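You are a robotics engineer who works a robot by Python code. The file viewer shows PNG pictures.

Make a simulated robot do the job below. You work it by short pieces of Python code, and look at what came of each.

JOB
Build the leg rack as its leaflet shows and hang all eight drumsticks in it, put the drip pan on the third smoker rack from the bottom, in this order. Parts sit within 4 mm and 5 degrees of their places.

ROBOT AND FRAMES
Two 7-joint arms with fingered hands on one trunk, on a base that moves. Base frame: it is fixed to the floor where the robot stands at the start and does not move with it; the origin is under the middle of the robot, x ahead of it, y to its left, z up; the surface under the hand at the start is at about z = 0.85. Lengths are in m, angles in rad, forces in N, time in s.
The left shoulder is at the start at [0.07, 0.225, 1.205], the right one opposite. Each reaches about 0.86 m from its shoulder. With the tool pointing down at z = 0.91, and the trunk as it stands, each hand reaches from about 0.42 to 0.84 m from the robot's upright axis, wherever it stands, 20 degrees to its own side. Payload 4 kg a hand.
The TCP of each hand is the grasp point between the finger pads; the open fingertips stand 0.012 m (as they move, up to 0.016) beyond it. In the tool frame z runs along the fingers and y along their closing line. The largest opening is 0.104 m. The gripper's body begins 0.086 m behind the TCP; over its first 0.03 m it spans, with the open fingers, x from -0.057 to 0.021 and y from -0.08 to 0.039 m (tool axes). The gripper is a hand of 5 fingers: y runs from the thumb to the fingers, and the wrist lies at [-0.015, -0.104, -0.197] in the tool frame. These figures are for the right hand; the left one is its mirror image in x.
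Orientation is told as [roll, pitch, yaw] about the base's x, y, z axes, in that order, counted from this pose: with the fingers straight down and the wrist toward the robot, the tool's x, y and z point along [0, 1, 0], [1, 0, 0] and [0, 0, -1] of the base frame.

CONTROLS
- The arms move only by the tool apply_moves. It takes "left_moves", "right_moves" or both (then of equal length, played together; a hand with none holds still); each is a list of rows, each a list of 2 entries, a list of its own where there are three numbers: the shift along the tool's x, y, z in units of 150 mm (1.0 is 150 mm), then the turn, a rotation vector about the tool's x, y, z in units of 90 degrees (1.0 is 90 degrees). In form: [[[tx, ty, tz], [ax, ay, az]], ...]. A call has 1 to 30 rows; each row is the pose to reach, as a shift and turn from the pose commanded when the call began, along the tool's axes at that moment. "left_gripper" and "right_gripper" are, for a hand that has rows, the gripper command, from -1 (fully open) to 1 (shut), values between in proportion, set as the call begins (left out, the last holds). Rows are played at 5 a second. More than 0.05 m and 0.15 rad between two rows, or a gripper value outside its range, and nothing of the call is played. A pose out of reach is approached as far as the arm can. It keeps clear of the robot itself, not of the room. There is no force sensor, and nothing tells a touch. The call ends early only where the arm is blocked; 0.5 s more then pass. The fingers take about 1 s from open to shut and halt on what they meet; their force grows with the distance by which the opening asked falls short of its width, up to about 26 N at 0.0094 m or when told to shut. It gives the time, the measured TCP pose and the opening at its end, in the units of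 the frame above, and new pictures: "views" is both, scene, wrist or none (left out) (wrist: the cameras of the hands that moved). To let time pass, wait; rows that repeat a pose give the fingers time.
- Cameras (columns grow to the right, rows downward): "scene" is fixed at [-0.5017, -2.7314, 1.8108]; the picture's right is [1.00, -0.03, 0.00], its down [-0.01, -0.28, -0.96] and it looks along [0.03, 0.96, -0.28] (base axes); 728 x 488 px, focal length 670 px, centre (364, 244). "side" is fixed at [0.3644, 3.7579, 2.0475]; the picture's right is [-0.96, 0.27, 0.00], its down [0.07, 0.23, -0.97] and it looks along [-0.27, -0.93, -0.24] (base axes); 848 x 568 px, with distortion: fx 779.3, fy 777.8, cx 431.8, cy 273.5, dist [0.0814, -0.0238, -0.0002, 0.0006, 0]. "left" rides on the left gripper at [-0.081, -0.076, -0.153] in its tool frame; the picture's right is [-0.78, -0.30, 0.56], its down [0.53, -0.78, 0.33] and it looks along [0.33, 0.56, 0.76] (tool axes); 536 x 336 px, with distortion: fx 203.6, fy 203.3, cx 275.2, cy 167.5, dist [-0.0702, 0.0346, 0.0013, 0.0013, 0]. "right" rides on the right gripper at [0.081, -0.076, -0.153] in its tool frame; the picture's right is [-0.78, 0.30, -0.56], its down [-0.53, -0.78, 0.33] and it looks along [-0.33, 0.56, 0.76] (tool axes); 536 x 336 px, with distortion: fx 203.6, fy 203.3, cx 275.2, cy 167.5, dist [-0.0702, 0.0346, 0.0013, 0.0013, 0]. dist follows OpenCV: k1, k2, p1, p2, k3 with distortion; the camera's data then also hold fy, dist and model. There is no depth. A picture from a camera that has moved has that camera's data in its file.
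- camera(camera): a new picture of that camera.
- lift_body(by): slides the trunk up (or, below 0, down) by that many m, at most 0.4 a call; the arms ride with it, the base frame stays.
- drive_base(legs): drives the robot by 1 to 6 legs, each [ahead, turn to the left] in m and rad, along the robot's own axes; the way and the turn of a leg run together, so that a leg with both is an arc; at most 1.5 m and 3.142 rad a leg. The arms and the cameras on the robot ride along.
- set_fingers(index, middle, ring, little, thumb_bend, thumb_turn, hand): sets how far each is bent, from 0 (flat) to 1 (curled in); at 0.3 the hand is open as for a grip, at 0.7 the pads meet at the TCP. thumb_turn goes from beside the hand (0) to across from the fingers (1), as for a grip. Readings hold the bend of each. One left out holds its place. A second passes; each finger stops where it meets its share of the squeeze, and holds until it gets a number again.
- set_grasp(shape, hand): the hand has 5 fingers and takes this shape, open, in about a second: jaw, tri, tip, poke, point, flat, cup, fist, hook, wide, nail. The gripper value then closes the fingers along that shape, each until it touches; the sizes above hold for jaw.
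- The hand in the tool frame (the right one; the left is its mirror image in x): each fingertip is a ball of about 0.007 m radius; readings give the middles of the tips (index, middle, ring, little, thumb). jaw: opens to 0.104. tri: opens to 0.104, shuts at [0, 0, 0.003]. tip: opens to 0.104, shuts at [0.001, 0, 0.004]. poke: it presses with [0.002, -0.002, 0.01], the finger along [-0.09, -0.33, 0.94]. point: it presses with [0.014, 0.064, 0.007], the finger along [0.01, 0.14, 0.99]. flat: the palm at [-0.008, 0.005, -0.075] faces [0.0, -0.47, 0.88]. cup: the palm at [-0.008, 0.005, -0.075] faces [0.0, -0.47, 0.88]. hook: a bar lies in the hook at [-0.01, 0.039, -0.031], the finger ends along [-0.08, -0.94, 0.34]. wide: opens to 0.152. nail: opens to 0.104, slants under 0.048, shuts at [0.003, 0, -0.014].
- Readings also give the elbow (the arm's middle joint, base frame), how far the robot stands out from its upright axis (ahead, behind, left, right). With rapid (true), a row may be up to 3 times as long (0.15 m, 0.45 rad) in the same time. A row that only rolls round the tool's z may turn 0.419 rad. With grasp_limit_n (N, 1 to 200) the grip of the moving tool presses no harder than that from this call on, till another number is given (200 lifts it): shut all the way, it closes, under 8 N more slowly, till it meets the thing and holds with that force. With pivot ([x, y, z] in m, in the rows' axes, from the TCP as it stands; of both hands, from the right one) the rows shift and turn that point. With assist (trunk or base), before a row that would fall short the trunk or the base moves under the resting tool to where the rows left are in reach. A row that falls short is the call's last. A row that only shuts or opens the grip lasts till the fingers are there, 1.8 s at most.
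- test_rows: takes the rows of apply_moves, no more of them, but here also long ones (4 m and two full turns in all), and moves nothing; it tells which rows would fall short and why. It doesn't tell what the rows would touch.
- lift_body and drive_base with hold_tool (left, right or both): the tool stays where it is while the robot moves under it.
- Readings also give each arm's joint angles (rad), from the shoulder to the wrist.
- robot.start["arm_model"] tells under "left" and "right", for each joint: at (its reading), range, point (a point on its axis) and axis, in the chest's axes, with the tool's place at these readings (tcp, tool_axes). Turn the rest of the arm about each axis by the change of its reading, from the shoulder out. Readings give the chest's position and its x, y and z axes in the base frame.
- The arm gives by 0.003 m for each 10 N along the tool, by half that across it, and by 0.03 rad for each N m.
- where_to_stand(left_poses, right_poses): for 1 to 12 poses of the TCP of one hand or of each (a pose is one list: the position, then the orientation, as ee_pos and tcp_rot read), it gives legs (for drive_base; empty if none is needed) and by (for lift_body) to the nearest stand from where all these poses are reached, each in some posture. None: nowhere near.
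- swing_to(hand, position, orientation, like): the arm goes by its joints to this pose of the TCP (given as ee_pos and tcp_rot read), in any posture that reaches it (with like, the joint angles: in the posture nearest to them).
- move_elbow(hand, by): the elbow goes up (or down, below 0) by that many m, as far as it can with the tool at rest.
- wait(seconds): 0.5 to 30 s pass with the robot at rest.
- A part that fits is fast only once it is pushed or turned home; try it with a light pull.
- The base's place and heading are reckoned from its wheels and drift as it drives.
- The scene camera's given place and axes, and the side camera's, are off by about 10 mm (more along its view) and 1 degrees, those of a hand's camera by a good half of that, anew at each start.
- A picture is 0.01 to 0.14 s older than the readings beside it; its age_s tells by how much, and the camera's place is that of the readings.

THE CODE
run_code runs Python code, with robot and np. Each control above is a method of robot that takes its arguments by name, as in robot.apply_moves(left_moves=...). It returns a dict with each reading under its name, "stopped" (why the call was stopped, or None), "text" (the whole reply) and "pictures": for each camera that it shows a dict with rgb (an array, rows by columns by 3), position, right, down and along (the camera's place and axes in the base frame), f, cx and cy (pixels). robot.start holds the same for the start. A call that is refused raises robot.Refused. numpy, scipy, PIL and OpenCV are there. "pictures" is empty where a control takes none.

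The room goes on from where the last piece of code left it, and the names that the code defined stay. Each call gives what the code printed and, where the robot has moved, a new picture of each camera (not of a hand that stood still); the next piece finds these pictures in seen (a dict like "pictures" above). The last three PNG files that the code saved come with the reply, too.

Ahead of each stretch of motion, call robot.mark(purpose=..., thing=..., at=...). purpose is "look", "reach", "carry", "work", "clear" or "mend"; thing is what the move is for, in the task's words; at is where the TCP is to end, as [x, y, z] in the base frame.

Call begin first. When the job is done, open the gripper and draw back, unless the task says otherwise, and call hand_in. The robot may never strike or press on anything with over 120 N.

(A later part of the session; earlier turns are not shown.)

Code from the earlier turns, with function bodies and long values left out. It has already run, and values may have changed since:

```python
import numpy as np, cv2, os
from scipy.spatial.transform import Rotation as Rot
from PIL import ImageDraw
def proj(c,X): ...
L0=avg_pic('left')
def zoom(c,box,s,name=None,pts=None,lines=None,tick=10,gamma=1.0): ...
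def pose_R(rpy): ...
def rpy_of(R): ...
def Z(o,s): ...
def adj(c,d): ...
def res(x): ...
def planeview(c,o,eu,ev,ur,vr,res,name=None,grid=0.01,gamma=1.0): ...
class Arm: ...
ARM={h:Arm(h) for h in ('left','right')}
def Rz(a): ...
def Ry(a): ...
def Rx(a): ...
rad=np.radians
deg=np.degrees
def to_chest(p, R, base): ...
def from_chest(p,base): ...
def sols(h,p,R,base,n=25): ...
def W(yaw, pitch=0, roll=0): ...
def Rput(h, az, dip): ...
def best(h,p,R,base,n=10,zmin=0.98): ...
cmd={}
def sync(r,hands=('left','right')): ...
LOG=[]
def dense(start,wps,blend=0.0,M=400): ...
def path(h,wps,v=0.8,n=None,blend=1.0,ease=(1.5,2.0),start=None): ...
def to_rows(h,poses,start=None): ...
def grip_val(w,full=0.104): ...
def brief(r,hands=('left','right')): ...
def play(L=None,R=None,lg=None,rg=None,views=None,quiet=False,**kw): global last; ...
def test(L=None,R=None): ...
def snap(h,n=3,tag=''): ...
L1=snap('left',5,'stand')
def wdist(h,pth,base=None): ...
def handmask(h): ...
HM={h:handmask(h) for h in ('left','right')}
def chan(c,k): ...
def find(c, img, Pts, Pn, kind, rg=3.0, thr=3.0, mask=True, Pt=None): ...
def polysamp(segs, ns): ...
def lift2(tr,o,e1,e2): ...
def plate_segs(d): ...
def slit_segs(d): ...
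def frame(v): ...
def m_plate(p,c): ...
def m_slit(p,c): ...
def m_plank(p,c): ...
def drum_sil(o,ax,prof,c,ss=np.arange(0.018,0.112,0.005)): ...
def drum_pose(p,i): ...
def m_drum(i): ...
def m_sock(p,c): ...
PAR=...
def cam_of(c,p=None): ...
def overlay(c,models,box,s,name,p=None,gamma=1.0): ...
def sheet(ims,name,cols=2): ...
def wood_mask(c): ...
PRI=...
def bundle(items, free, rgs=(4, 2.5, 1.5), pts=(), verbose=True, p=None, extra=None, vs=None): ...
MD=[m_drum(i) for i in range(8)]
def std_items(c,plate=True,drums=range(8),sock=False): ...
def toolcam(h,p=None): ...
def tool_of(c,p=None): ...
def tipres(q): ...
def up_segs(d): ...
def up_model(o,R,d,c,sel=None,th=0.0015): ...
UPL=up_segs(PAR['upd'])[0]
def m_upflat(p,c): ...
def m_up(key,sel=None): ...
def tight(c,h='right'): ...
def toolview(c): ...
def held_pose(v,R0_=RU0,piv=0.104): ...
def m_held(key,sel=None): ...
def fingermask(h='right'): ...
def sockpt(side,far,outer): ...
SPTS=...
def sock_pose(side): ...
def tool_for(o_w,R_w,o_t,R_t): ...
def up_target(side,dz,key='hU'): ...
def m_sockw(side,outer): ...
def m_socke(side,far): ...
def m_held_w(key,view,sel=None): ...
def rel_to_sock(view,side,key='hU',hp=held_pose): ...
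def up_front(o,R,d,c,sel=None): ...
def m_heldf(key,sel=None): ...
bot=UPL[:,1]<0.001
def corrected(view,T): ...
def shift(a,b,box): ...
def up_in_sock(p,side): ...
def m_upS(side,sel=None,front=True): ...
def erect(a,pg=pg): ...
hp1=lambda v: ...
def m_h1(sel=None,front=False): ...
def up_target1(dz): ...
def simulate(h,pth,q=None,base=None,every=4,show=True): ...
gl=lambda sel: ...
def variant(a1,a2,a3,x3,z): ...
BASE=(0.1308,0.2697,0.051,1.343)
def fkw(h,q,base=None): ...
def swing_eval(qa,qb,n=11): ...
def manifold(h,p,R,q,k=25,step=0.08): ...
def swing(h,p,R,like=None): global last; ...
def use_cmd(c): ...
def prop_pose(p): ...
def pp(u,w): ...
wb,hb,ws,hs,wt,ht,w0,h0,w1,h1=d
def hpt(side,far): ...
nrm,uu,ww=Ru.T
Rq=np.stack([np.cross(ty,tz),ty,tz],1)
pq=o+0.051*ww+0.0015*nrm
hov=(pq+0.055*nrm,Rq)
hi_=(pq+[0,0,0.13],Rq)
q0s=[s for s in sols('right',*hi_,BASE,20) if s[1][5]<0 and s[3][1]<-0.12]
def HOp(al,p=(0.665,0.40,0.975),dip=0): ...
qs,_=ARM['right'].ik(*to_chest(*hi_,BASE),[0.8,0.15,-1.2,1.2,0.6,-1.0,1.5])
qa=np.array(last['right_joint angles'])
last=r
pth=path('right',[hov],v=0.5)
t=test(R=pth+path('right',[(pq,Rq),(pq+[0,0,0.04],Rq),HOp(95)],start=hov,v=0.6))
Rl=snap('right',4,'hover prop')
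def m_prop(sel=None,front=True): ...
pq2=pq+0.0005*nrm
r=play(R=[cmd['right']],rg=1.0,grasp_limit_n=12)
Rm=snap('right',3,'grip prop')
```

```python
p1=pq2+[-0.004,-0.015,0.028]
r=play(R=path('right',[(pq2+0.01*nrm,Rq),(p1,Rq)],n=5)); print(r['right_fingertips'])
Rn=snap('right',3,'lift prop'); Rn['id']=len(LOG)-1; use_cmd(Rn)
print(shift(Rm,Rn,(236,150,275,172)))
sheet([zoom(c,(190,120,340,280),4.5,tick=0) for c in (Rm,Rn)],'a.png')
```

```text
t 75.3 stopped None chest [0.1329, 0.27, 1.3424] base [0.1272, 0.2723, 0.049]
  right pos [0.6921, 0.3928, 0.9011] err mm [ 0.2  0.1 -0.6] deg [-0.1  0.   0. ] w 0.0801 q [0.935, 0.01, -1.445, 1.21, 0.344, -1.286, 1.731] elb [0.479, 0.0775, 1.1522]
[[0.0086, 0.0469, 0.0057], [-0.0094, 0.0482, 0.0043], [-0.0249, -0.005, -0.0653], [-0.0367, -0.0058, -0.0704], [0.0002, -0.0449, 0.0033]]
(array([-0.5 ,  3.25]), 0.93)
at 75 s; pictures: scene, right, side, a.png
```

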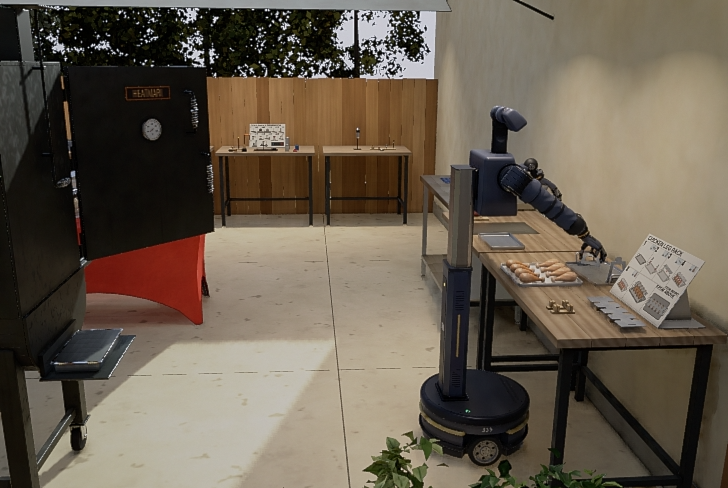

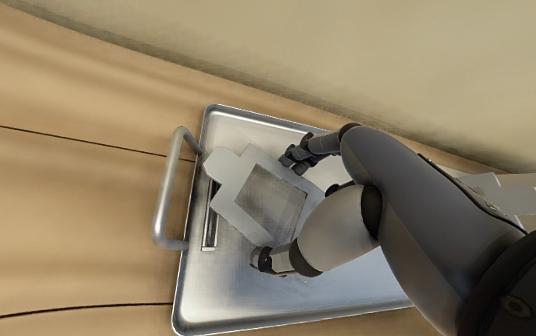

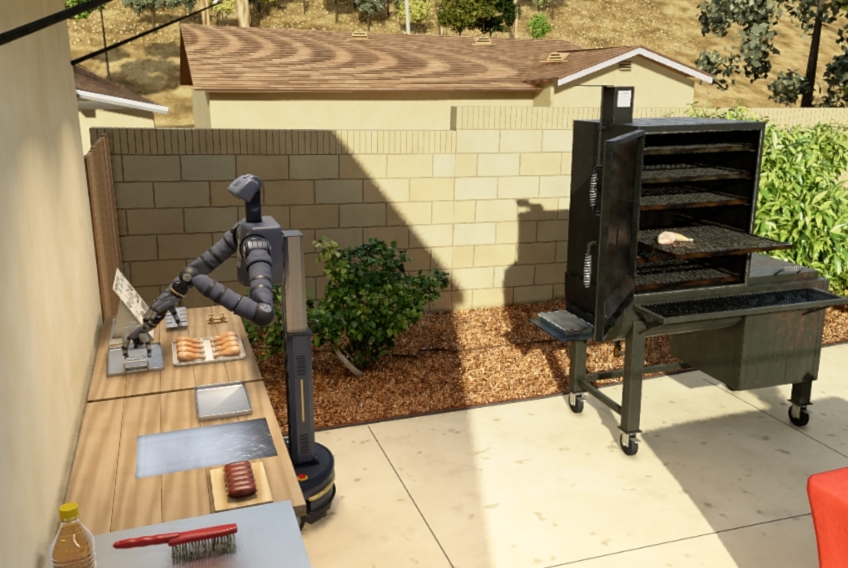

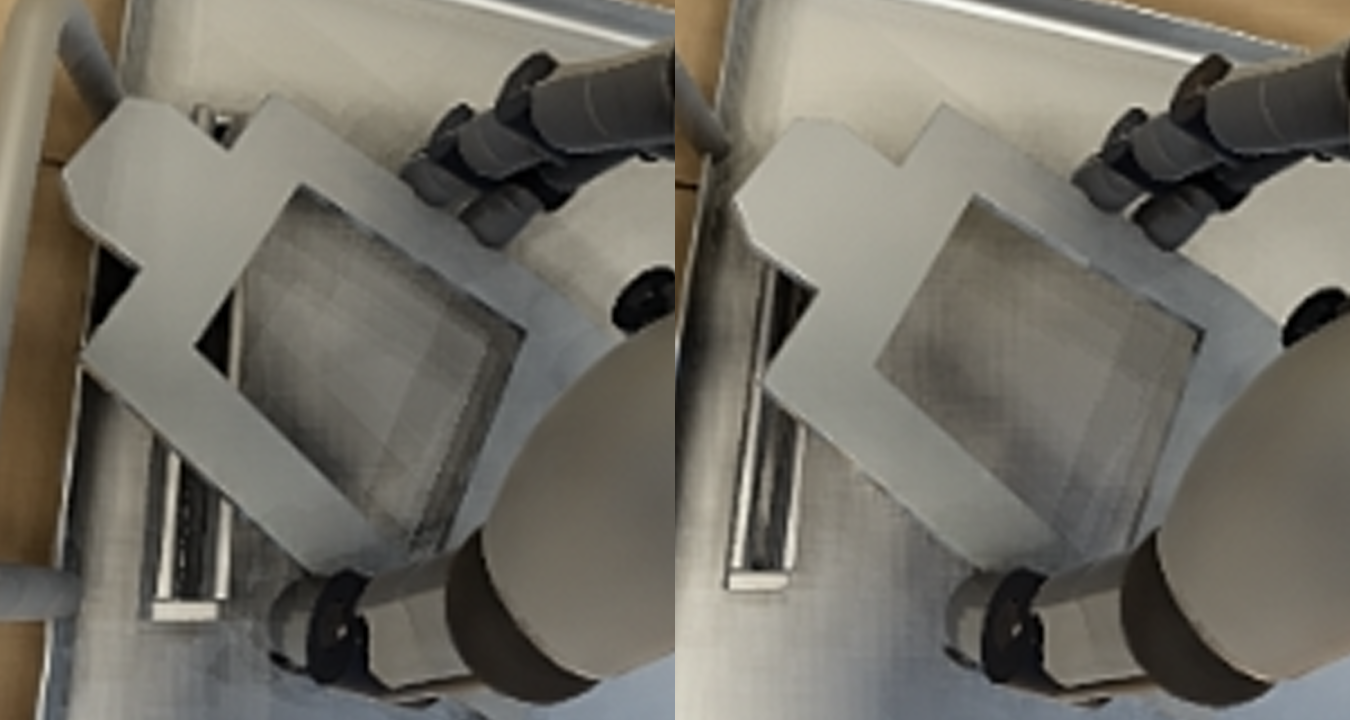

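```python
RU2=np.array([[0,0,-1],[-0.138,0.99,0],[0.99,0.138,0.]]).T; RU2/=np.linalg.norm(RU2,axis=0); print(np.linalg.det(RU2))
hp2=lambda v: held_pose(v,RU2,0.051)
PAR['hW']=np.array([0,0,0.002,0,0,0.]); PRI['hW']=(PAR['hW'].copy(),np.array([.003,.002,.002,.1,.1,.1]))
def hq(u,w): return lambda p: hp2(p['hW'])[0]+hp2(p['hW'])[1]@[0.0015,u,w]
zn=Z((190,120),4.5); Tn=toolview(Rn)
ptsn=[(Tn,hq(w1,h1),zn(300,195),.5),(Tn,hq(w0,h0),zn(528,333),.5),(Tn,hq(-w1,h1),zn(201,367),.5),(Tn,hq(ws,hs),zn(269,103),.5),(Tn,hq(-ws,hs),zn(90,378),.5),(Tn,hq(wt,hs),zn(227,165),.5),(Tn,hq(-wt,hs),zn(142,290),.5)]
bundle([],['hW'],rgs=(1,),pts=ptsn)
oL,Rs=sock_pose(1); Rw=np.stack([-Rs[:,1],Rs[:,0],Rs[:,2]],1); foot=np.array([0.68,0.405,0.912])
HOr=tool_for(foot,Rw,*hp2(PAR['hW'])); print(HOr)
RL=W(deg(PAR['pan'][3])-90); HOl=(foot+[0,0,0.107+0.065],RL)
pr=path('right',[(p1+[-0.003,-0.008,0.02],Rq),HOr],v=0.55,ease=(2.5,3.5)); n=len(pr)
pl=path('left',[([0.60,0.64,1.12],W(-55)),(HOl[0]+[0,0.05,0.02],RL),HOl],n=n+2,blend=1.5,ease=(3,3))
t=test(L=pl,R=pr); print(n,t[:300])
if 'short' not in t and np.abs(PAR['hW'][3:]).max()<0.2:
    r=robot.set_grasp(shape='tri',hand='left'); last=r
    r=play(L=pl,R=pr,lg=grip_val(0.03)); print(r['right_fingertips'],r['left_fingertips'])
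    Ro=snap('right',3,'HO'); Ro['id']=len(LOG)-1; use_cmd(Ro)
    Lo=snap('left',4,'HO'); Lo['id']=len(LOG)-1
    zoom(Lo,(230,110,400,290),5,'a.png')
```

```text
1.0
{} [array([-0.6, -2.5]), array([ 0., -0.]), array([-2.3,  0.1]), array([0.1, 0.1]), array([-0.1,  0.1]), array([0.2, 0.3]), array([ 1.3, -0.3])]
hW [-0.0023 -0.0003  0.0012  0.0329  0.0158 -0.0568] sd [ 0.4  0.7  1.3 19.8 12.6  5.3]
(array([0.6801, 0.4038, 0.9653]), array([[-0.0824,  0.995 , -0.0556],
       [ 0.0074,  0.0564,  0.9984],
       [ 0.9966,  0.0819, -0.012 ]]))
21 every row is in reach
left fingertips at the last pose, as now bent (base frame): [[0.679, 0.346, 1.083], [0.696, 0.347, 1.082], [0.713, 0.347, 1.086], [0.728, 0.352, 1.105], [0.675, 0.463, 1.084]]
right fingertips at the last pose, as now bent (base frame): [[0.726, 0.412, 0.978], [0.728, 0.41, 0.9
t 81.2 stopped None chest [0.1322, 0.2698, 1.3421] base [0.1272, 0.2723, 0.049]
  left pos [0.6797, 0.4055, 1.0866] err mm [-0.3  0.5  2.6] deg [-0.   0.4 -0.1] w 0.0293 q [0.869, 0.401, -0.571, 1.471, 1.309, -1.639, -0.853] elb [0.4277, 0.6311, 1.1582]
  right pos [0.6801, 0.404, 0.9651] err mm [-0.   0.2 -0.2] deg [-0.2  0.  -0.1] w 0.0789 q [0.483, 0.213, -1.005, 1.091, 0.037, 0.408, 1.981] elb [0.3767, 0.0006, 1.062]
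[[0.0083, 0.0457, 0.0038], [-0.0092, 0.0473, 0.0037], [-0.0251, -0.004, -0.0649], [-0.0367, -0.0058, -0.0704], [-0.0008, -0.0454, 0.0025]] [[-0.0086, 0.0222, 0.0038], [0.009, 0.0224, 0.0042], [0.0247, -0.0071, -0.0548], [0.0355, -0.0084, -0.0622], [0.0008, -0.023, 0.0031]]
at 81 s; pictures: scene, right, left, side, a.png
```

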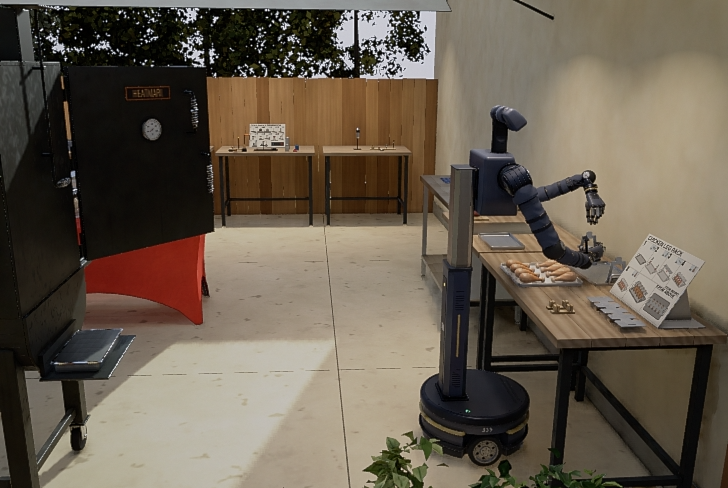

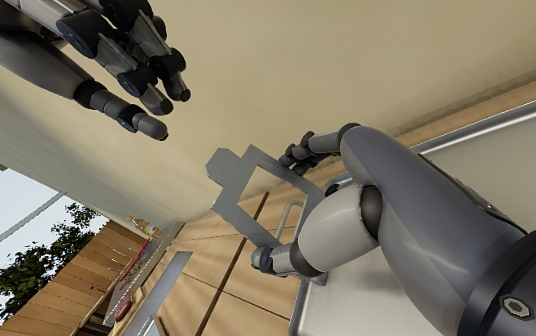

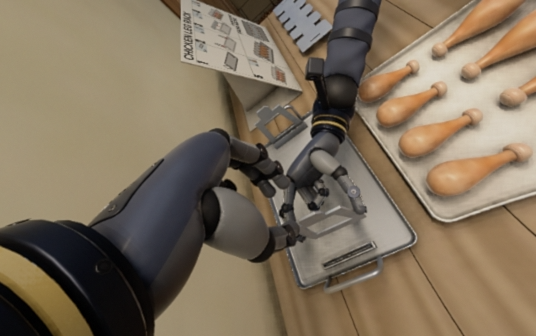

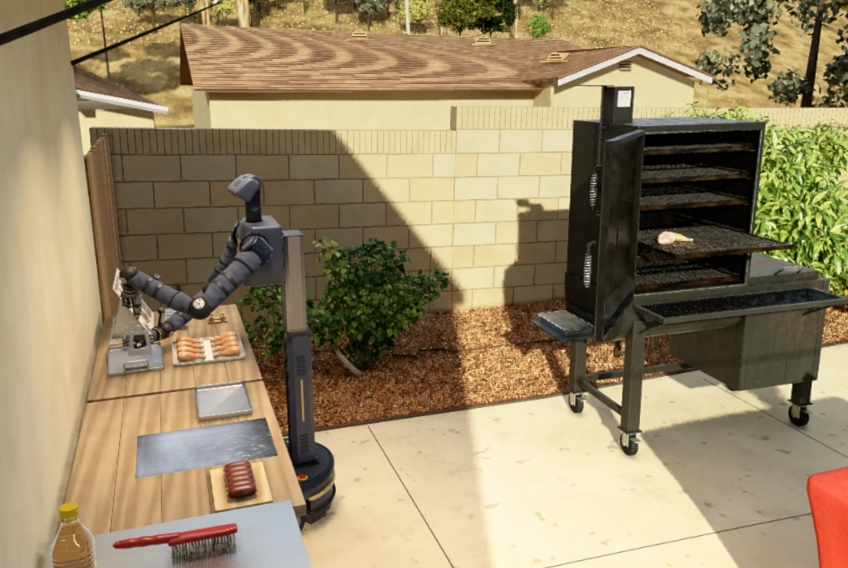

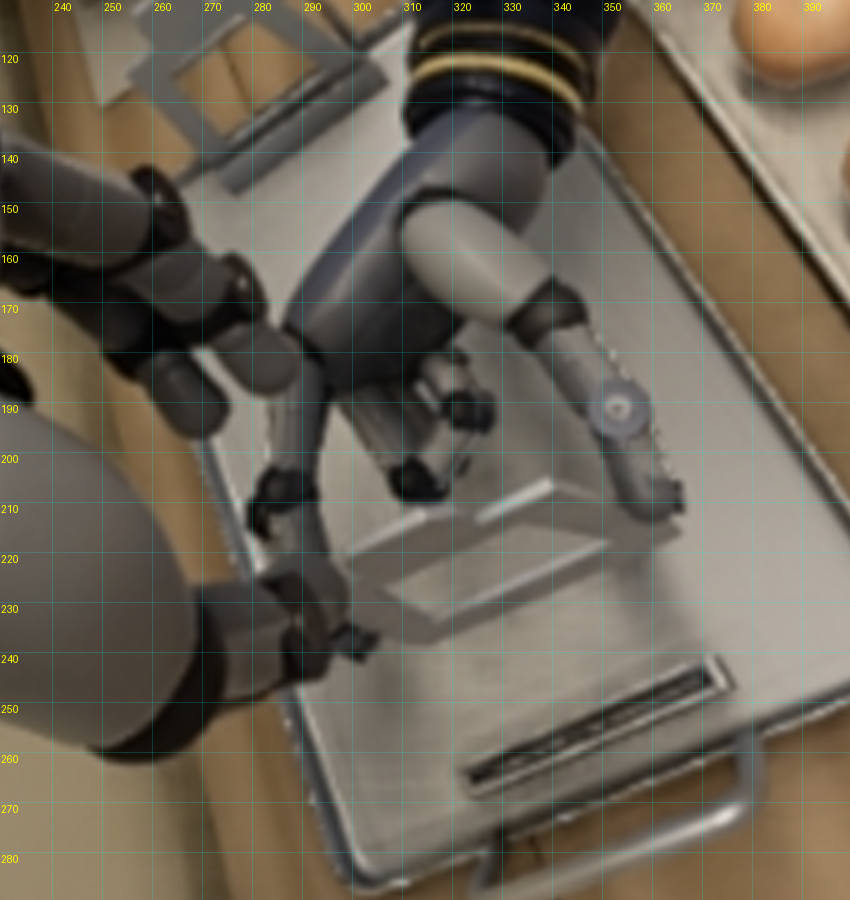

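```python
zo=Z((230,110),5); vo='v%d'%Lo['id']; vro='v%d'%Ro['id']
PLo=[(Lo,sockpt(1,-1,1),zo(727,688),.7),(Lo,sockpt(1,-1,-1),zo(710,660),.7),(Lo,sockpt(1,1,1),zo(470,795),.7),(Lo,sockpt(1,1,-1),zo(458,768),.7)]
def nomask(c,poly):
    m=(HM[c['h']].copy()).astype(np.uint8); cv2.fillPoly(m,[np.array(poly,np.int32)],0); return m>0
mk=nomask(Lo,[(300,0),(385,0),(360,110),(370,215),(280,240),(280,150)])
itL=[(Lo,m_plank,'g','dark',2.5,0.5,wood_mask(Lo)&mk)]+[(Lo,MD[i],'rb','in',4,0.8,mk) for i in range(8)]
bl=std_items(L0,plate=False)+std_items(L1,plate=False,drums=[])
bundle(itL+bl,['heL',vo,'v0','v3'],rgs=(4,2),pts=PLo+[p for p in SPTS if p[0]['h']=='left'],extra=tipres,verbose=False)
bundle(itL+bl+[(Lo,m_sockw(1,1),'g','bright',3,0.4,None),(Lo,m_sockw(1,-1),'g','bright',3,0.4,None)],['heL',vo,'v0','v3'],rgs=(1.3,),pts=PLo+[p for p in SPTS if p[0]['h']=='left'],extra=tipres,verbose=['heL',vo])
pt,Rt=tool_of(Lo); print('left fit-cmd',((pt-Lo['cmd'][0])*1000).round(1),deg(Rot.from_matrix(Rt@Lo['cmd'][1].T).as_rotvec()).round(2))
To=toolview(Ro)
m=np.full((336,536),255,np.uint8); cv2.fillPoly(m,[np.array([(276,160),(290,135),(345,115),(536,200),(536,336),(245,336),(245,245),(285,235),(305,200),(318,185),(300,180)],np.int32)],0); WM=m>0
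def m_hW(front=True): return lambda p,c: (up_front if front else up_model)(*hp2(p['hW']),p['upd'],c)
bundle([(To,m_hW(),'g','any',4,0.4,WM)],['hW'],rgs=(4,2,1.5))
def m_hWw(p,c):
    pt,Rt=tool_of(Ro,p); o,R=hp2(p['hW']); return up_front(pt+Rt@o,Rt@R,p['upd'],c)
a=overlay(Lo,[m_hWw],(285,190,385,260),7,None)
tipsL=pt+Lo['tips'][[0,1,4]]@Rt.T
b=overlay(To,[m_hW()],(130,70,330,260),4,None); Dw=ImageDraw.Draw(b)
for u,v in proj(cam_of(Ro),tipsL): u=(u-130+.5)*4;v=(v-70+.5)*4; Dw.ellipse([u-5,v-5,u+5,v+5],outline=(0,255,0))
sheet([a,b],'a.png')
ptr,Rtr=tool_of(Ro); o,R=hp2(PAR['hW']); print('tab root',ptr+Rtr@(o+0.104*R[:,2]),Rtr@R,'left tcp',pt)
```

```text
{28: (255, 0.25), 0: (267, 0.17), 3: (23, 0.06)} [array([-0.9, -0.4]), array([-0.8, -0.6]), array([ 0.5, -0.2]), array([ 0.6, -0.4]), array([-0.2,  0.9]), array([-0.6,  0. ]), array([-0.4, -1.2]), array([ 0.6, -0.1]), array([-1.4, -1.6]), array([ 0.4, -1.2]), array([-1. , -0.6])]
heL [-0.003  -0.0011 -0.001   0.0102  0.0078 -0.0037] sd [0.9 0.8 0.8 1.7 2.5 1.3]
v28 [ 0.0001  0.0003 -0.0013  0.0016 -0.      0.0002] sd [0.7 0.7 0.7 1.2 1.3 1.1]
left fit-cmd [-2.1  0.7  3. ] [ 0.16  0.33 -0.21]
{1027: (30, 0.27)} []
hW [-0.0036 -0.0009  0.0011  0.0066  0.1025 -0.1221] sd [ 0.2  0.5  0.9 10.3 15.8  7.7]
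tab root [0.6763 0.4002 1.0131] [[ 0.0765  0.9953 -0.0594]
 [-0.9932  0.0708 -0.0929]
 [-0.0883  0.0661  0.9939]] left tcp [0.6779 0.4057 1.087 ]
at 81 s; pictures: a.png
```

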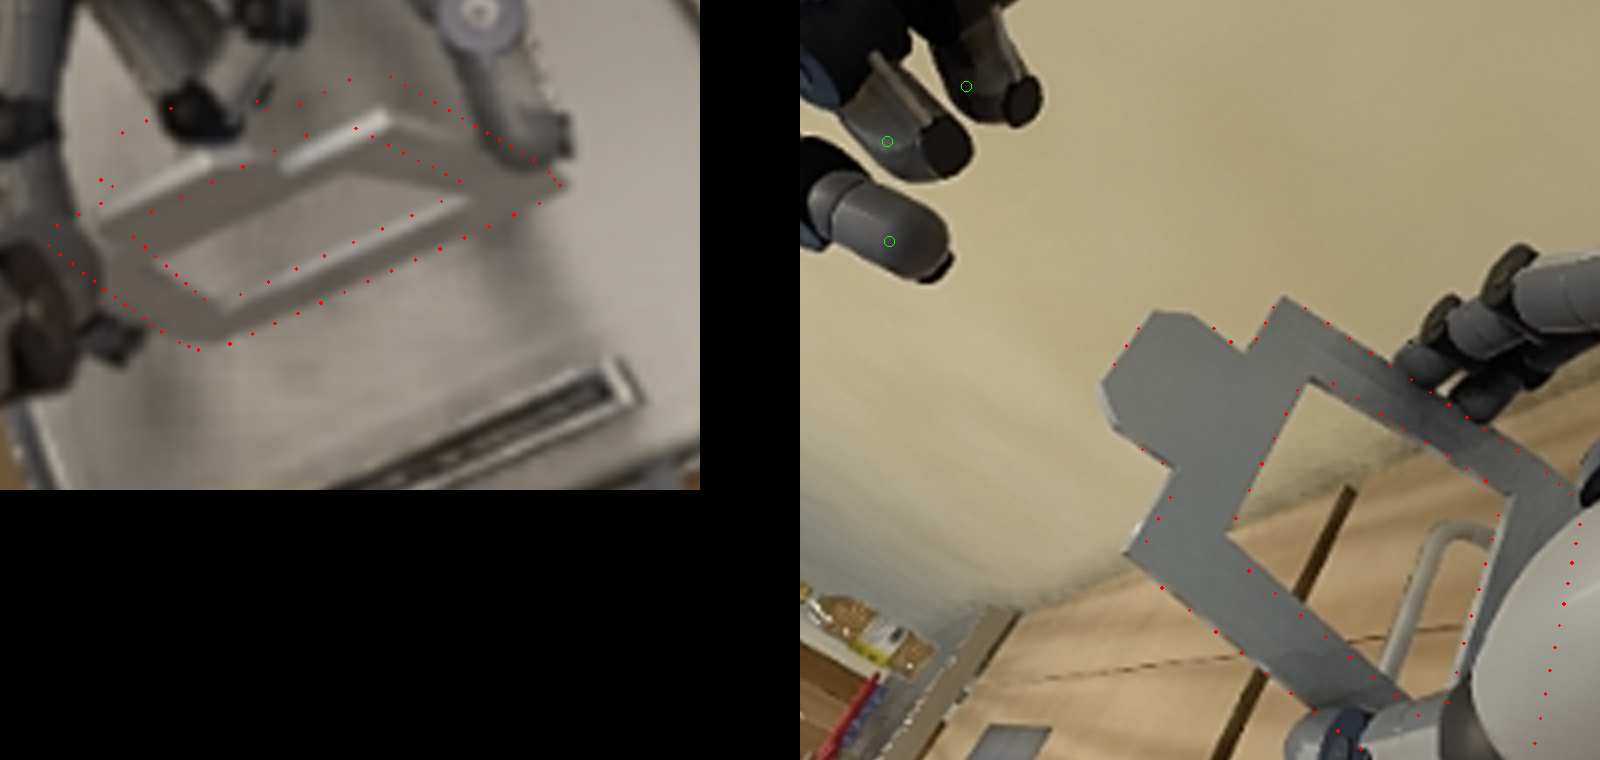

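```python
zp=Z((285,190),7); zq=Z((130,70),4)
def hw_(u,w,face):
    def f(p):
        pt,Rt=tool_of(Ro,p); o,R=hp2(p['hW']); return pt+Rt@(o+R@[face*0.0015,u,w])
    return f
def ltip(j):
    def f(p):
        pt,Rt=tool_of(Lo,p); return pt+Rt@Lo['tips'][j]
    return f
PW=[(Lo,hw_(-ws,hs,-1),zp(392,124),.7),(Lo,hw_(-w1,h1,-1),zp(348,173),.7),(Lo,hw_(-w0,h0,-1),zp(470,205),.7),(Lo,hw_(w0,h0,-1),zp(228,318),.7),(Lo,hw_(-wb,0,-1),zp(567,187),.7),(Lo,hw_(wb,0,-1),zp(205,342),1),(Lo,hw_(ws,hs,-1),zp(100,230),1),(Lo,hw_(-wt,hs,-1),zp(285,174),.7),
(Ro,hw_(ws,hs,1),zq(483,297),.5),(Ro,hw_(-ws,hs,1),zq(330,552),.5),(Ro,hw_(wt,hs,1),zq(443,350),.5),(Ro,hw_(-wt,hs,1),zq(374,468),.5),(Ro,hw_(w1,h1,1),zq(508,378),.7),(Ro,hw_(-w1,h1,1),zq(426,535),.7),(Ro,hw_(w0,h0,1),zq(716,495),.7),
(Ro,ltip(4),zq(118,240),2),(Ro,ltip(0),zq(128,140),2),(Ro,ltip(1),zq(200,85),2)]
itL2=itL+[(Lo,m_sockw(1,1),'g','bright',3,0.4,None),(Lo,m_sockw(1,-1),'g','bright',3,0.4,None)]
bundle(itL2+bl,['hW','heL',vo,vro,'v0','v3'],rgs=(1.3,),pts=PW+PLo,extra=tipres,verbose=['hW','heL',vo,vro],vs=np.array([.0012]*3+[.003]*3))
pt,Rt=tool_of(Lo); print('left fit-cmd',((pt-Lo['cmd'][0])*1000).round(1))
ptr,Rtr=tool_of(Ro); o,R=hp2(PAR['hW']); tabp=ptr+Rtr@(o+0.104*R[:,2]); RUw=Rtr@R; print('tab root',tabp,RUw,'left tcp',pt)
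```

```text
{28: (255, 0.23), 0: (267, 0.17), 3: (23, 0.08)} [array([-0.9,  0.3]), array([-0. , -0.7]), array([ 0.9, -1. ]), array([-1.7, -0.7]), array([0.1, 0.3]), array([0.6, 0.4]), array([-8.5,  8.2]), array([-0.,  0.]), array([-0.3,  0.1]), array([-0.4, -0.3]), array([0.7, 1.6]), array([0.8, 0.4]), array([-0.1, -2.4]), array([-2.4,  0.5]), array([-0.4, -0.9]), array([-1.3, -0.6]), array([-2.4, -0.8]), array([-1.4, -0.6]), array([-0.9, -0.4]), array([-0.8, -0.6]), array([ 0.5, -0.2]), array([ 0.6, -0.4])]
hW [-0.0048  0.0014  0.0032 -0.0095  0.0021 -0.089 ] sd [ 0.3  0.5  0.8 11.6  8.3  5.6]
heL [-0.0034 -0.0016 -0.0015  0.0098  0.0061 -0.0036] sd [0.9 0.8 0.8 2.3 3.  2.1]
v28 [-0.0004  0.0006 -0.0003  0.003  -0.0006  0.0003] sd [0.8 0.8 0.7 2.1 2.3 2. ]
v27 [-0.0028  0.0007 -0.0002 -0.      0.0033  0.0007] sd [0.9 0.7 0.9 2.8 2.8 2.9]
left fit-cmd [-1.2  0.5  2.2]
tab root [0.678  0.4095 1.0145] [[ 0.0487  0.9982 -0.0345]
 [-0.9988  0.0489  0.0051]
 [ 0.0068  0.0342  0.9994]] left tcp [0.6788 0.4055 1.0862]
at 81 s; pictures: none, as the robot has not moved
```

```python
RL=W(-87.2); gl_=np.array([0.6792,0.4082,1.018])
pl=path('left',[(gl_+[0,0,0.035],RL),(gl_,RL)],v=0.35)
print(test(L=pl).split('\n')[0])
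r=play(L=pl,lg=grip_val(0.02)); print(r['left_fingertips'])
Lp=snap('left',3,'at tab'); Lp['id']=len(LOG)-1; Rp_=snap('right',3,'at tab'); Rp_['id']=len(LOG)-1
sheet([zoom(Lp,(260,160,380,260),6,gamma=0.7,tick=0),zoom(Rp_,(160,100,300,230),5,gamma=0.7,tick=0)],'a.png')
```

```text
every row is in reach
t 83.0 stopped None chest [0.1323, 0.2698, 1.3421] base [0.1272, 0.2723, 0.049]
  left pos [0.6792, 0.4079, 1.0185] err mm [ 0.  -0.3  0.5] deg [-0.   0.2  0.2] w 0.0201 q [0.782, 0.398, -0.6, 1.395, 1.281, -1.55, -1.002] elb [0.4104, 0.6266, 1.1365]
[[-0.008, 0.0169, 0.0037], [0.0096, 0.0174, 0.0044], [0.0247, -0.0071, -0.0548], [0.037, -0.0078, -0.0619], [0.0, -0.0179, 0.0027]]
at 83 s; pictures: scene, left, side, a.png
```

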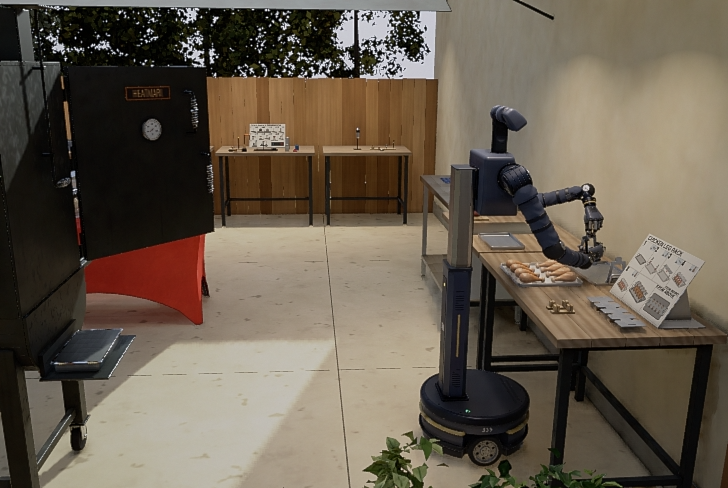

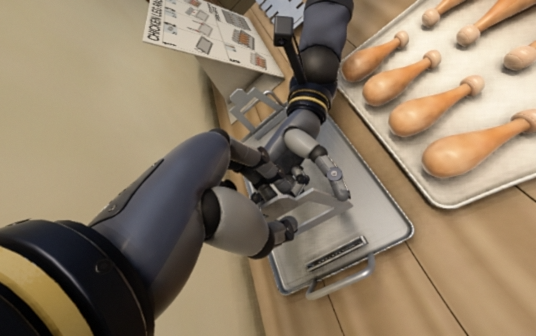

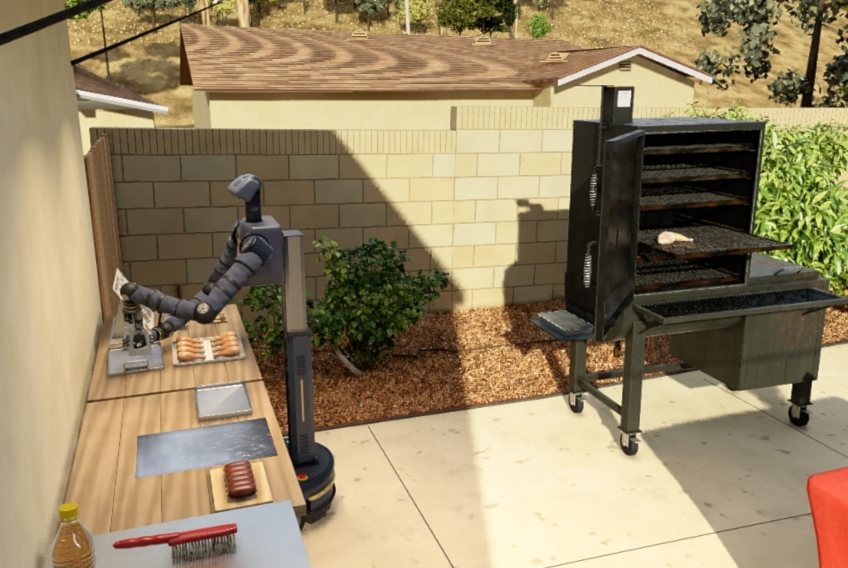

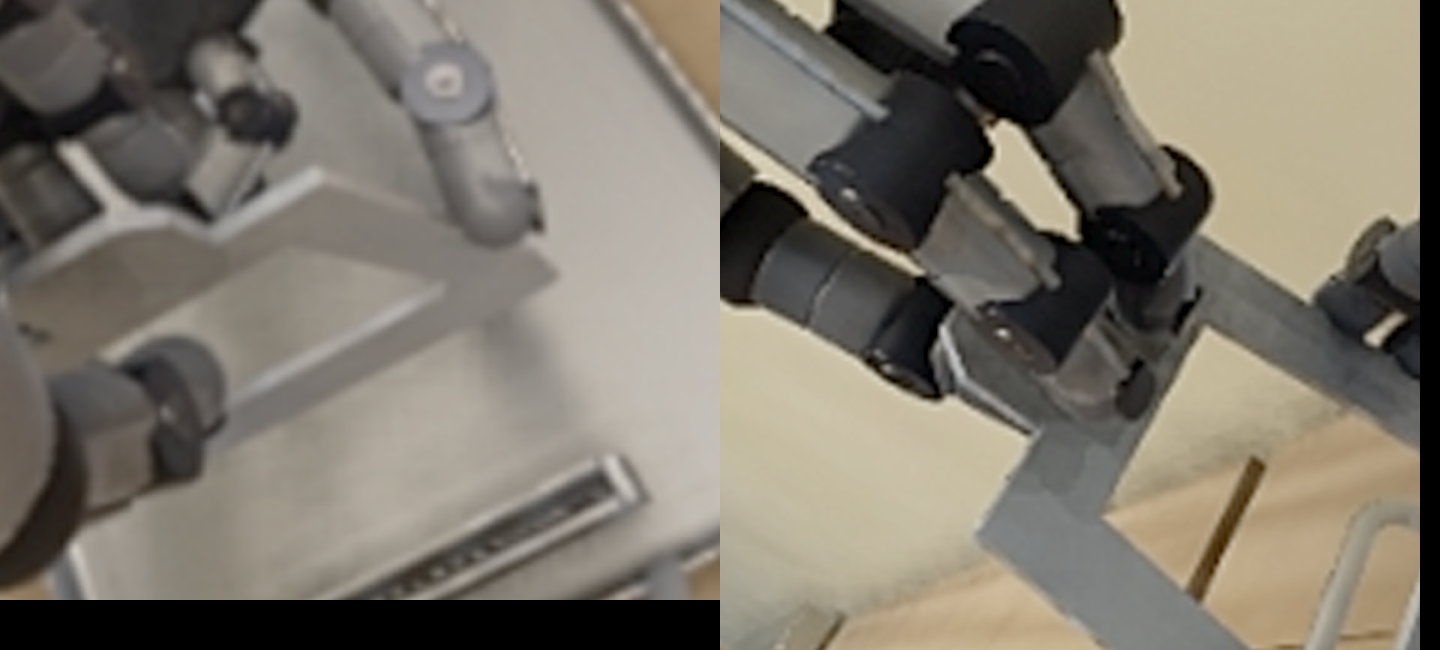

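```python
r=play(L=[cmd['left']]*3,lg=1.0,grasp_limit_n=7); tl=np.array(r['left_fingertips']); print(tl[[0,1,4]],r['right_fingertips'])
gap=(tl[0,1]+tl[1,1])/2-tl[4,1]
if 0.012<gap<0.018 and abs(tl[4,2]-(tl[0,2]+tl[1,2])/2)<0.0025:
    pr_,Rr_=cmd['right']
    r=play(R=[cmd['right']]*2,rg=-1.0,quiet=True)
    r=play(R=path('right',[(pr_-0.05*Rr_[:,2]+[0,0,0.01],Rr_)],v=0.4)); print(r['left_fingertips'])
Lq=snap('left',4,'left holds'); Lq['id']=len(LOG)-1; Rq_=snap('right',3,'left holds'); Rq_['id']=len(LOG)-1
sheet([zoom(Lq,(260,160,380,260),6,gamma=0.7,tick=0),zoom(Rq_,(160,100,300,230),5,gamma=0.7,tick=0)],'a.png')
```

```text
t 84.7 stopped None chest [0.1322, 0.2698, 1.3421] base [0.1272, 0.2723, 0.049]
  left pos [0.6791, 0.408, 1.0186] err mm [-0.1 -0.2  0.6] deg [-0.1  0.2  0.2] w 0.0002 q [0.782, 0.398, -0.6, 1.396, 1.281, -1.55, -1.002] elb [0.4104, 0.6266, 1.1365]
[[-0.0088  0.0056  0.0046]
 [ 0.0094  0.0056  0.0039]
 [ 0.0007 -0.0079  0.0028]] [[0.0083, 0.0457, 0.0038], [-0.0102, 0.0472, 0.0046], [-0.0251, -0.004, -0.0649], [-0.0367, -0.0058, -0.0704], [0.0007, -0.0451, 0.0032]]
t 87.8 stopped None chest [0.1322, 0.2697, 1.3421] base [0.1272, 0.2723, 0.049]
  right pos [0.6827, 0.3539, 0.9746] err mm [-0.2 -0.  -1.3] deg [-0.2  0.1 -0.1] w 0.103 q [0.483, 0.349, -1.016, 1.196, 0.059, 0.419, 2.03] elb [0.3726, -0.0385, 1.0682]
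[[-0.0088, 0.0056, 0.0046], [0.0094, 0.0056, 0.0039], [0.0249, -0.0043, -0.0664], [0.0363, -0.0056, -0.0698], [0.0007, -0.0079, 0.0028]]
at 88 s; pictures: scene, right, left, side, a.png
```

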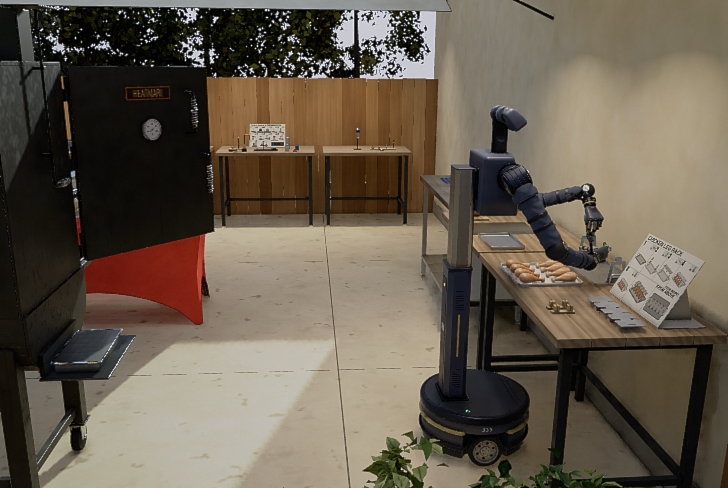

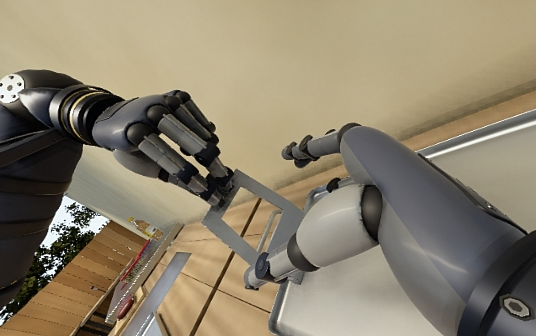

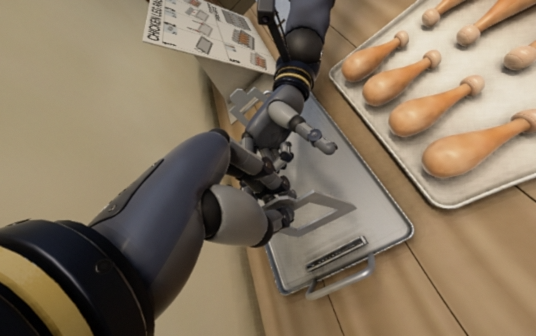

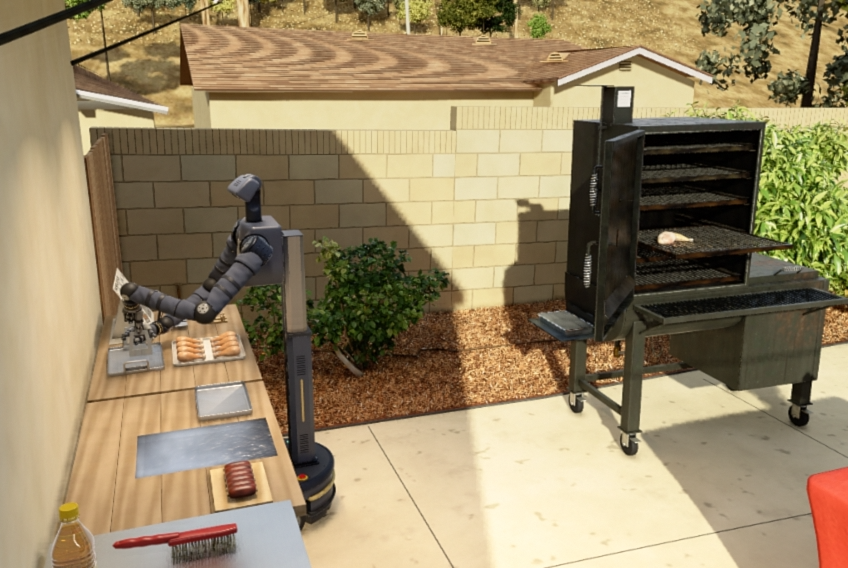

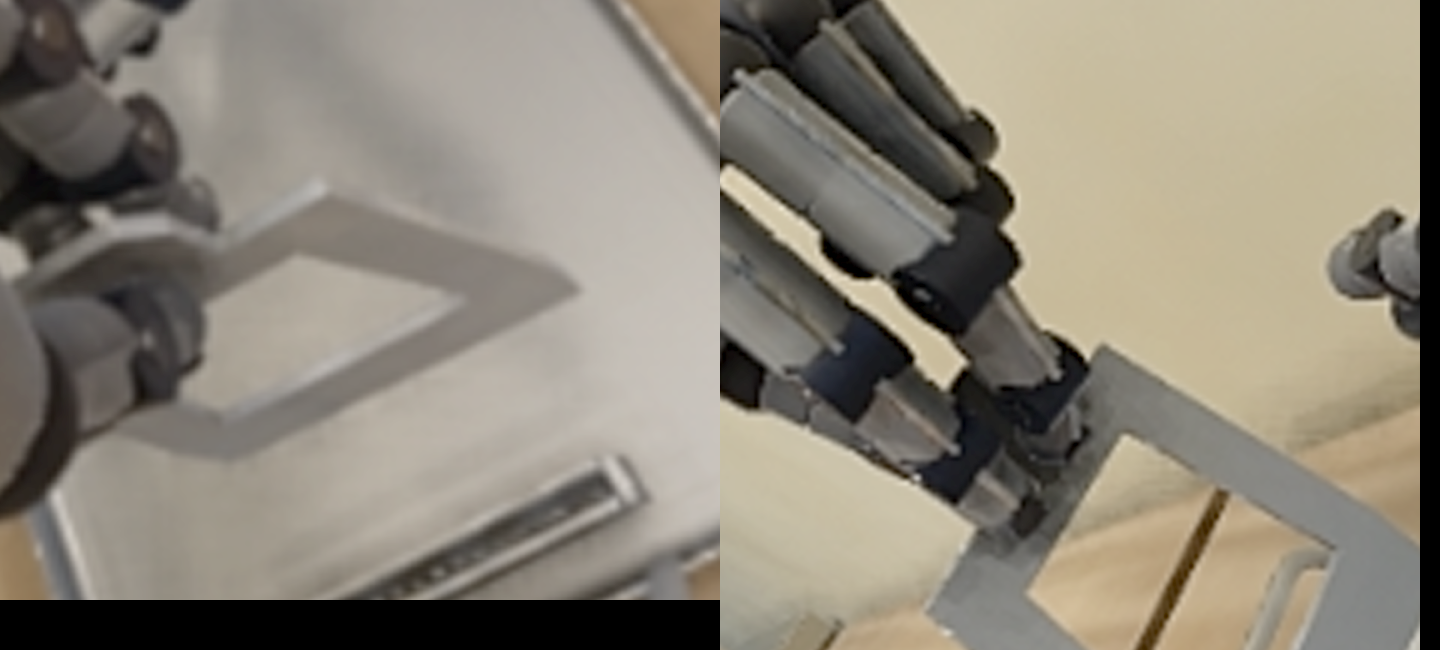

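```python
FML=fingermask('left')
PAR['hU']=np.array([0,-0.0011,0.0036,0.02,0.0,0]); PRI['hU']=(PAR['hU'].copy(),np.array([.003,.0007,.003,.1,.1,.1]))
Tq=toolview(Lq); zr_=Z((260,160),6)
def hu(u,w,face): return lambda p: held_pose(p['hU'])[0]+held_pose(p['hU'])[1]@[face*0.0015,u,w]
ptq=[(Tq,hu(-ws,hs,-1),zr_(333,192),.7),(Tq,hu(-w1,h1,-1),zr_(300,252),.7),(Tq,hu(-w0,h0,-1),zr_(468,300),.7),(Tq,hu(w0,h0,-1),zr_(228,430),.7),(Tq,hu(-wb,0,-1),zr_(582,290),.7),(Tq,hu(wb,0,-1),zr_(228,462),1)]
bundle([],['hU'],rgs=(1,),pts=ptq)
bundle([(Tq,m_heldf('hU'),'g','out',3,0.4,FML)],['hU'],rgs=(1.8,1.3),pts=ptq,verbose=['hU'])
vq='v%d'%Lq['id']; PAR[vq]=np.zeros(6)
mk=nomask(Lq,[(255,0),(345,0),(320,110),(360,210),(280,240),(240,150)])
def left_loc(c,mk,sock=True,walls=(1,-1)):
    v='v%d'%c['id']; it=[(c,m_plank,'g','dark',2.5,0.5,wood_mask(c)&mk)]+[(c,MD[i],'rb','in',4,0.8,mk) for i in range(8)]
    bundle(it,[v],rgs=(4,2),verbose=False,vs=np.array([.0015]*3+[.003]*3))
    if sock: bundle(it+[(c,m_sockw(1,w),'g','bright',3,0.4,None) for w in walls]+[(c,m_socke(1,-1),'g','bright',3,0.4,None)],[v],rgs=(1.5,),verbose=False,vs=np.array([.0015]*3+[.003]*3))
    pt,Rt=tool_of(c); print('fit-cmd',((pt-c['cmd'][0])*1000).round(1),deg(Rot.from_matrix(Rt@c['cmd'][1].T).as_rotvec()).round(2))
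left_loc(Lq,mk)
def up_targetL(dz):
    o,Rs=sock_pose(1); Rw=np.stack([-Rs[:,1],Rs[:,0],Rs[:,2]],1); return tool_for(o+[0,0,dz],Rw,*held_pose(PAR['hU']))
T=corrected(Lq,up_targetL(0.006)); print(T[0],deg(rpy_of(T[1])))
robot.mark(purpose='carry',thing='second upright into the left socket of the drip pan',at=list(map(float,T[0]+[0,0,-0.025])))
r=play(L=path('left',[(T[0]+[0,0,0.018],T[1]),T],v=0.3,ease=(2,3))); print(r['left_fingertips'])
Lr=snap('left',4,'over sockL'); Lr['id']=len(LOG)-1
mk=nomask(Lr,[(240,0),(335,0),(320,110),(360,210),(280,240),(240,150)])
left_loc(Lr,mk,walls=(1,))
Tr=toolview(Lr); botn=bot&(UPL[:,0]>-0.03)
bundle([(Tr,m_heldf('hU',~bot),'g','out',3,0.4,FML)],['hU'],rgs=(2,1.3),verbose=['hU'])
def rel_L(view):
    pt,Rt=tool_of(view); o,R=held_pose(PAR['hU']); os_,Rs=sock_pose(1); ow=pt+Rt@o
    print('bottom vs socket mm',(Rs.T@(ow-os_)*1000).round(1),'rot',deg(Rot.from_matrix(Rs.T@Rt@R@np.stack([[0,-1,0],[1,0,0],[0,0,1]],1).T).as_rotvec()).round(2))
rel_L(Lr)
sheet([zoom(Lr,(285,180,375,255),8,gamma=0.7,tick=0),overlay(Lr,[m_sock,m_held_w('hU',Lr)],(285,180,375,255),8,None,gamma=0.7)],'a.png')
```

```text
{} [array([-0.7,  0.2]), array([ 0.5, -0.6]), array([ 1.4, -0.4]), array([-1.1, -0.4]), array([-0.3,  0.3]), array([0.5, 0.6])]
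hU [ 0.0001 -0.0015  0.0071  0.0162  0.0124  0.0094] sd [ 0.7  0.6  1.6  7.6  8.  13.3]
{1031: (57, 0.12)} [array([-1.1,  0.3]), array([ 0.2, -0.5]), array([ 1.9, -0.6]), array([-1. , -0.6]), array([ 0.6, -0. ]), array([0.8, 0.3])]
hU [-0.0004 -0.0023  0.005   0.0135  0.0018  0.0153] sd [0.4 0.4 1.1 2.4 4.  3.9]
fit-cmd [-1.3  0.9  2. ] [0.22 0.23 0.09]
[0.697  0.4457 0.9891] [  0.1006  -1.0159 -84.0518]
t 90.1 stopped None chest [0.1322, 0.2699, 1.3421] base [0.1272, 0.2723, 0.049]
  left pos [0.698, 0.4446, 0.9908] err mm [ 1.  -1.1  1.7] deg [ 0.1 -0.1 -0.3] w 0.0002 q [0.764, 0.426, -0.569, 1.278, 1.292, -1.497, -1.114] elb [0.4076, 0.6356, 1.1367]
[[-0.0088, 0.0056, 0.0046], [0.0094, 0.0056, 0.0039], [0.0249, -0.0043, -0.0664], [0.0363, -0.0056, -0.0698], [0.0007, -0.0079, 0.0028]]
fit-cmd [-1.   0.2  2.7] [ 0.41  0.17 -0.24]
{1033: (33, 0.13)} []
hU [ 0.0014 -0.0022  0.0056  0.0207 -0.0236  0.0096] sd [0.7 0.5 1.4 3.6 6.6 6.3]
bottom vs socket mm [-0.6  0.3  6.1] rot [ 0.59  1.38 -0.02]
at 90 s; pictures: scene, left, side, a.png
```

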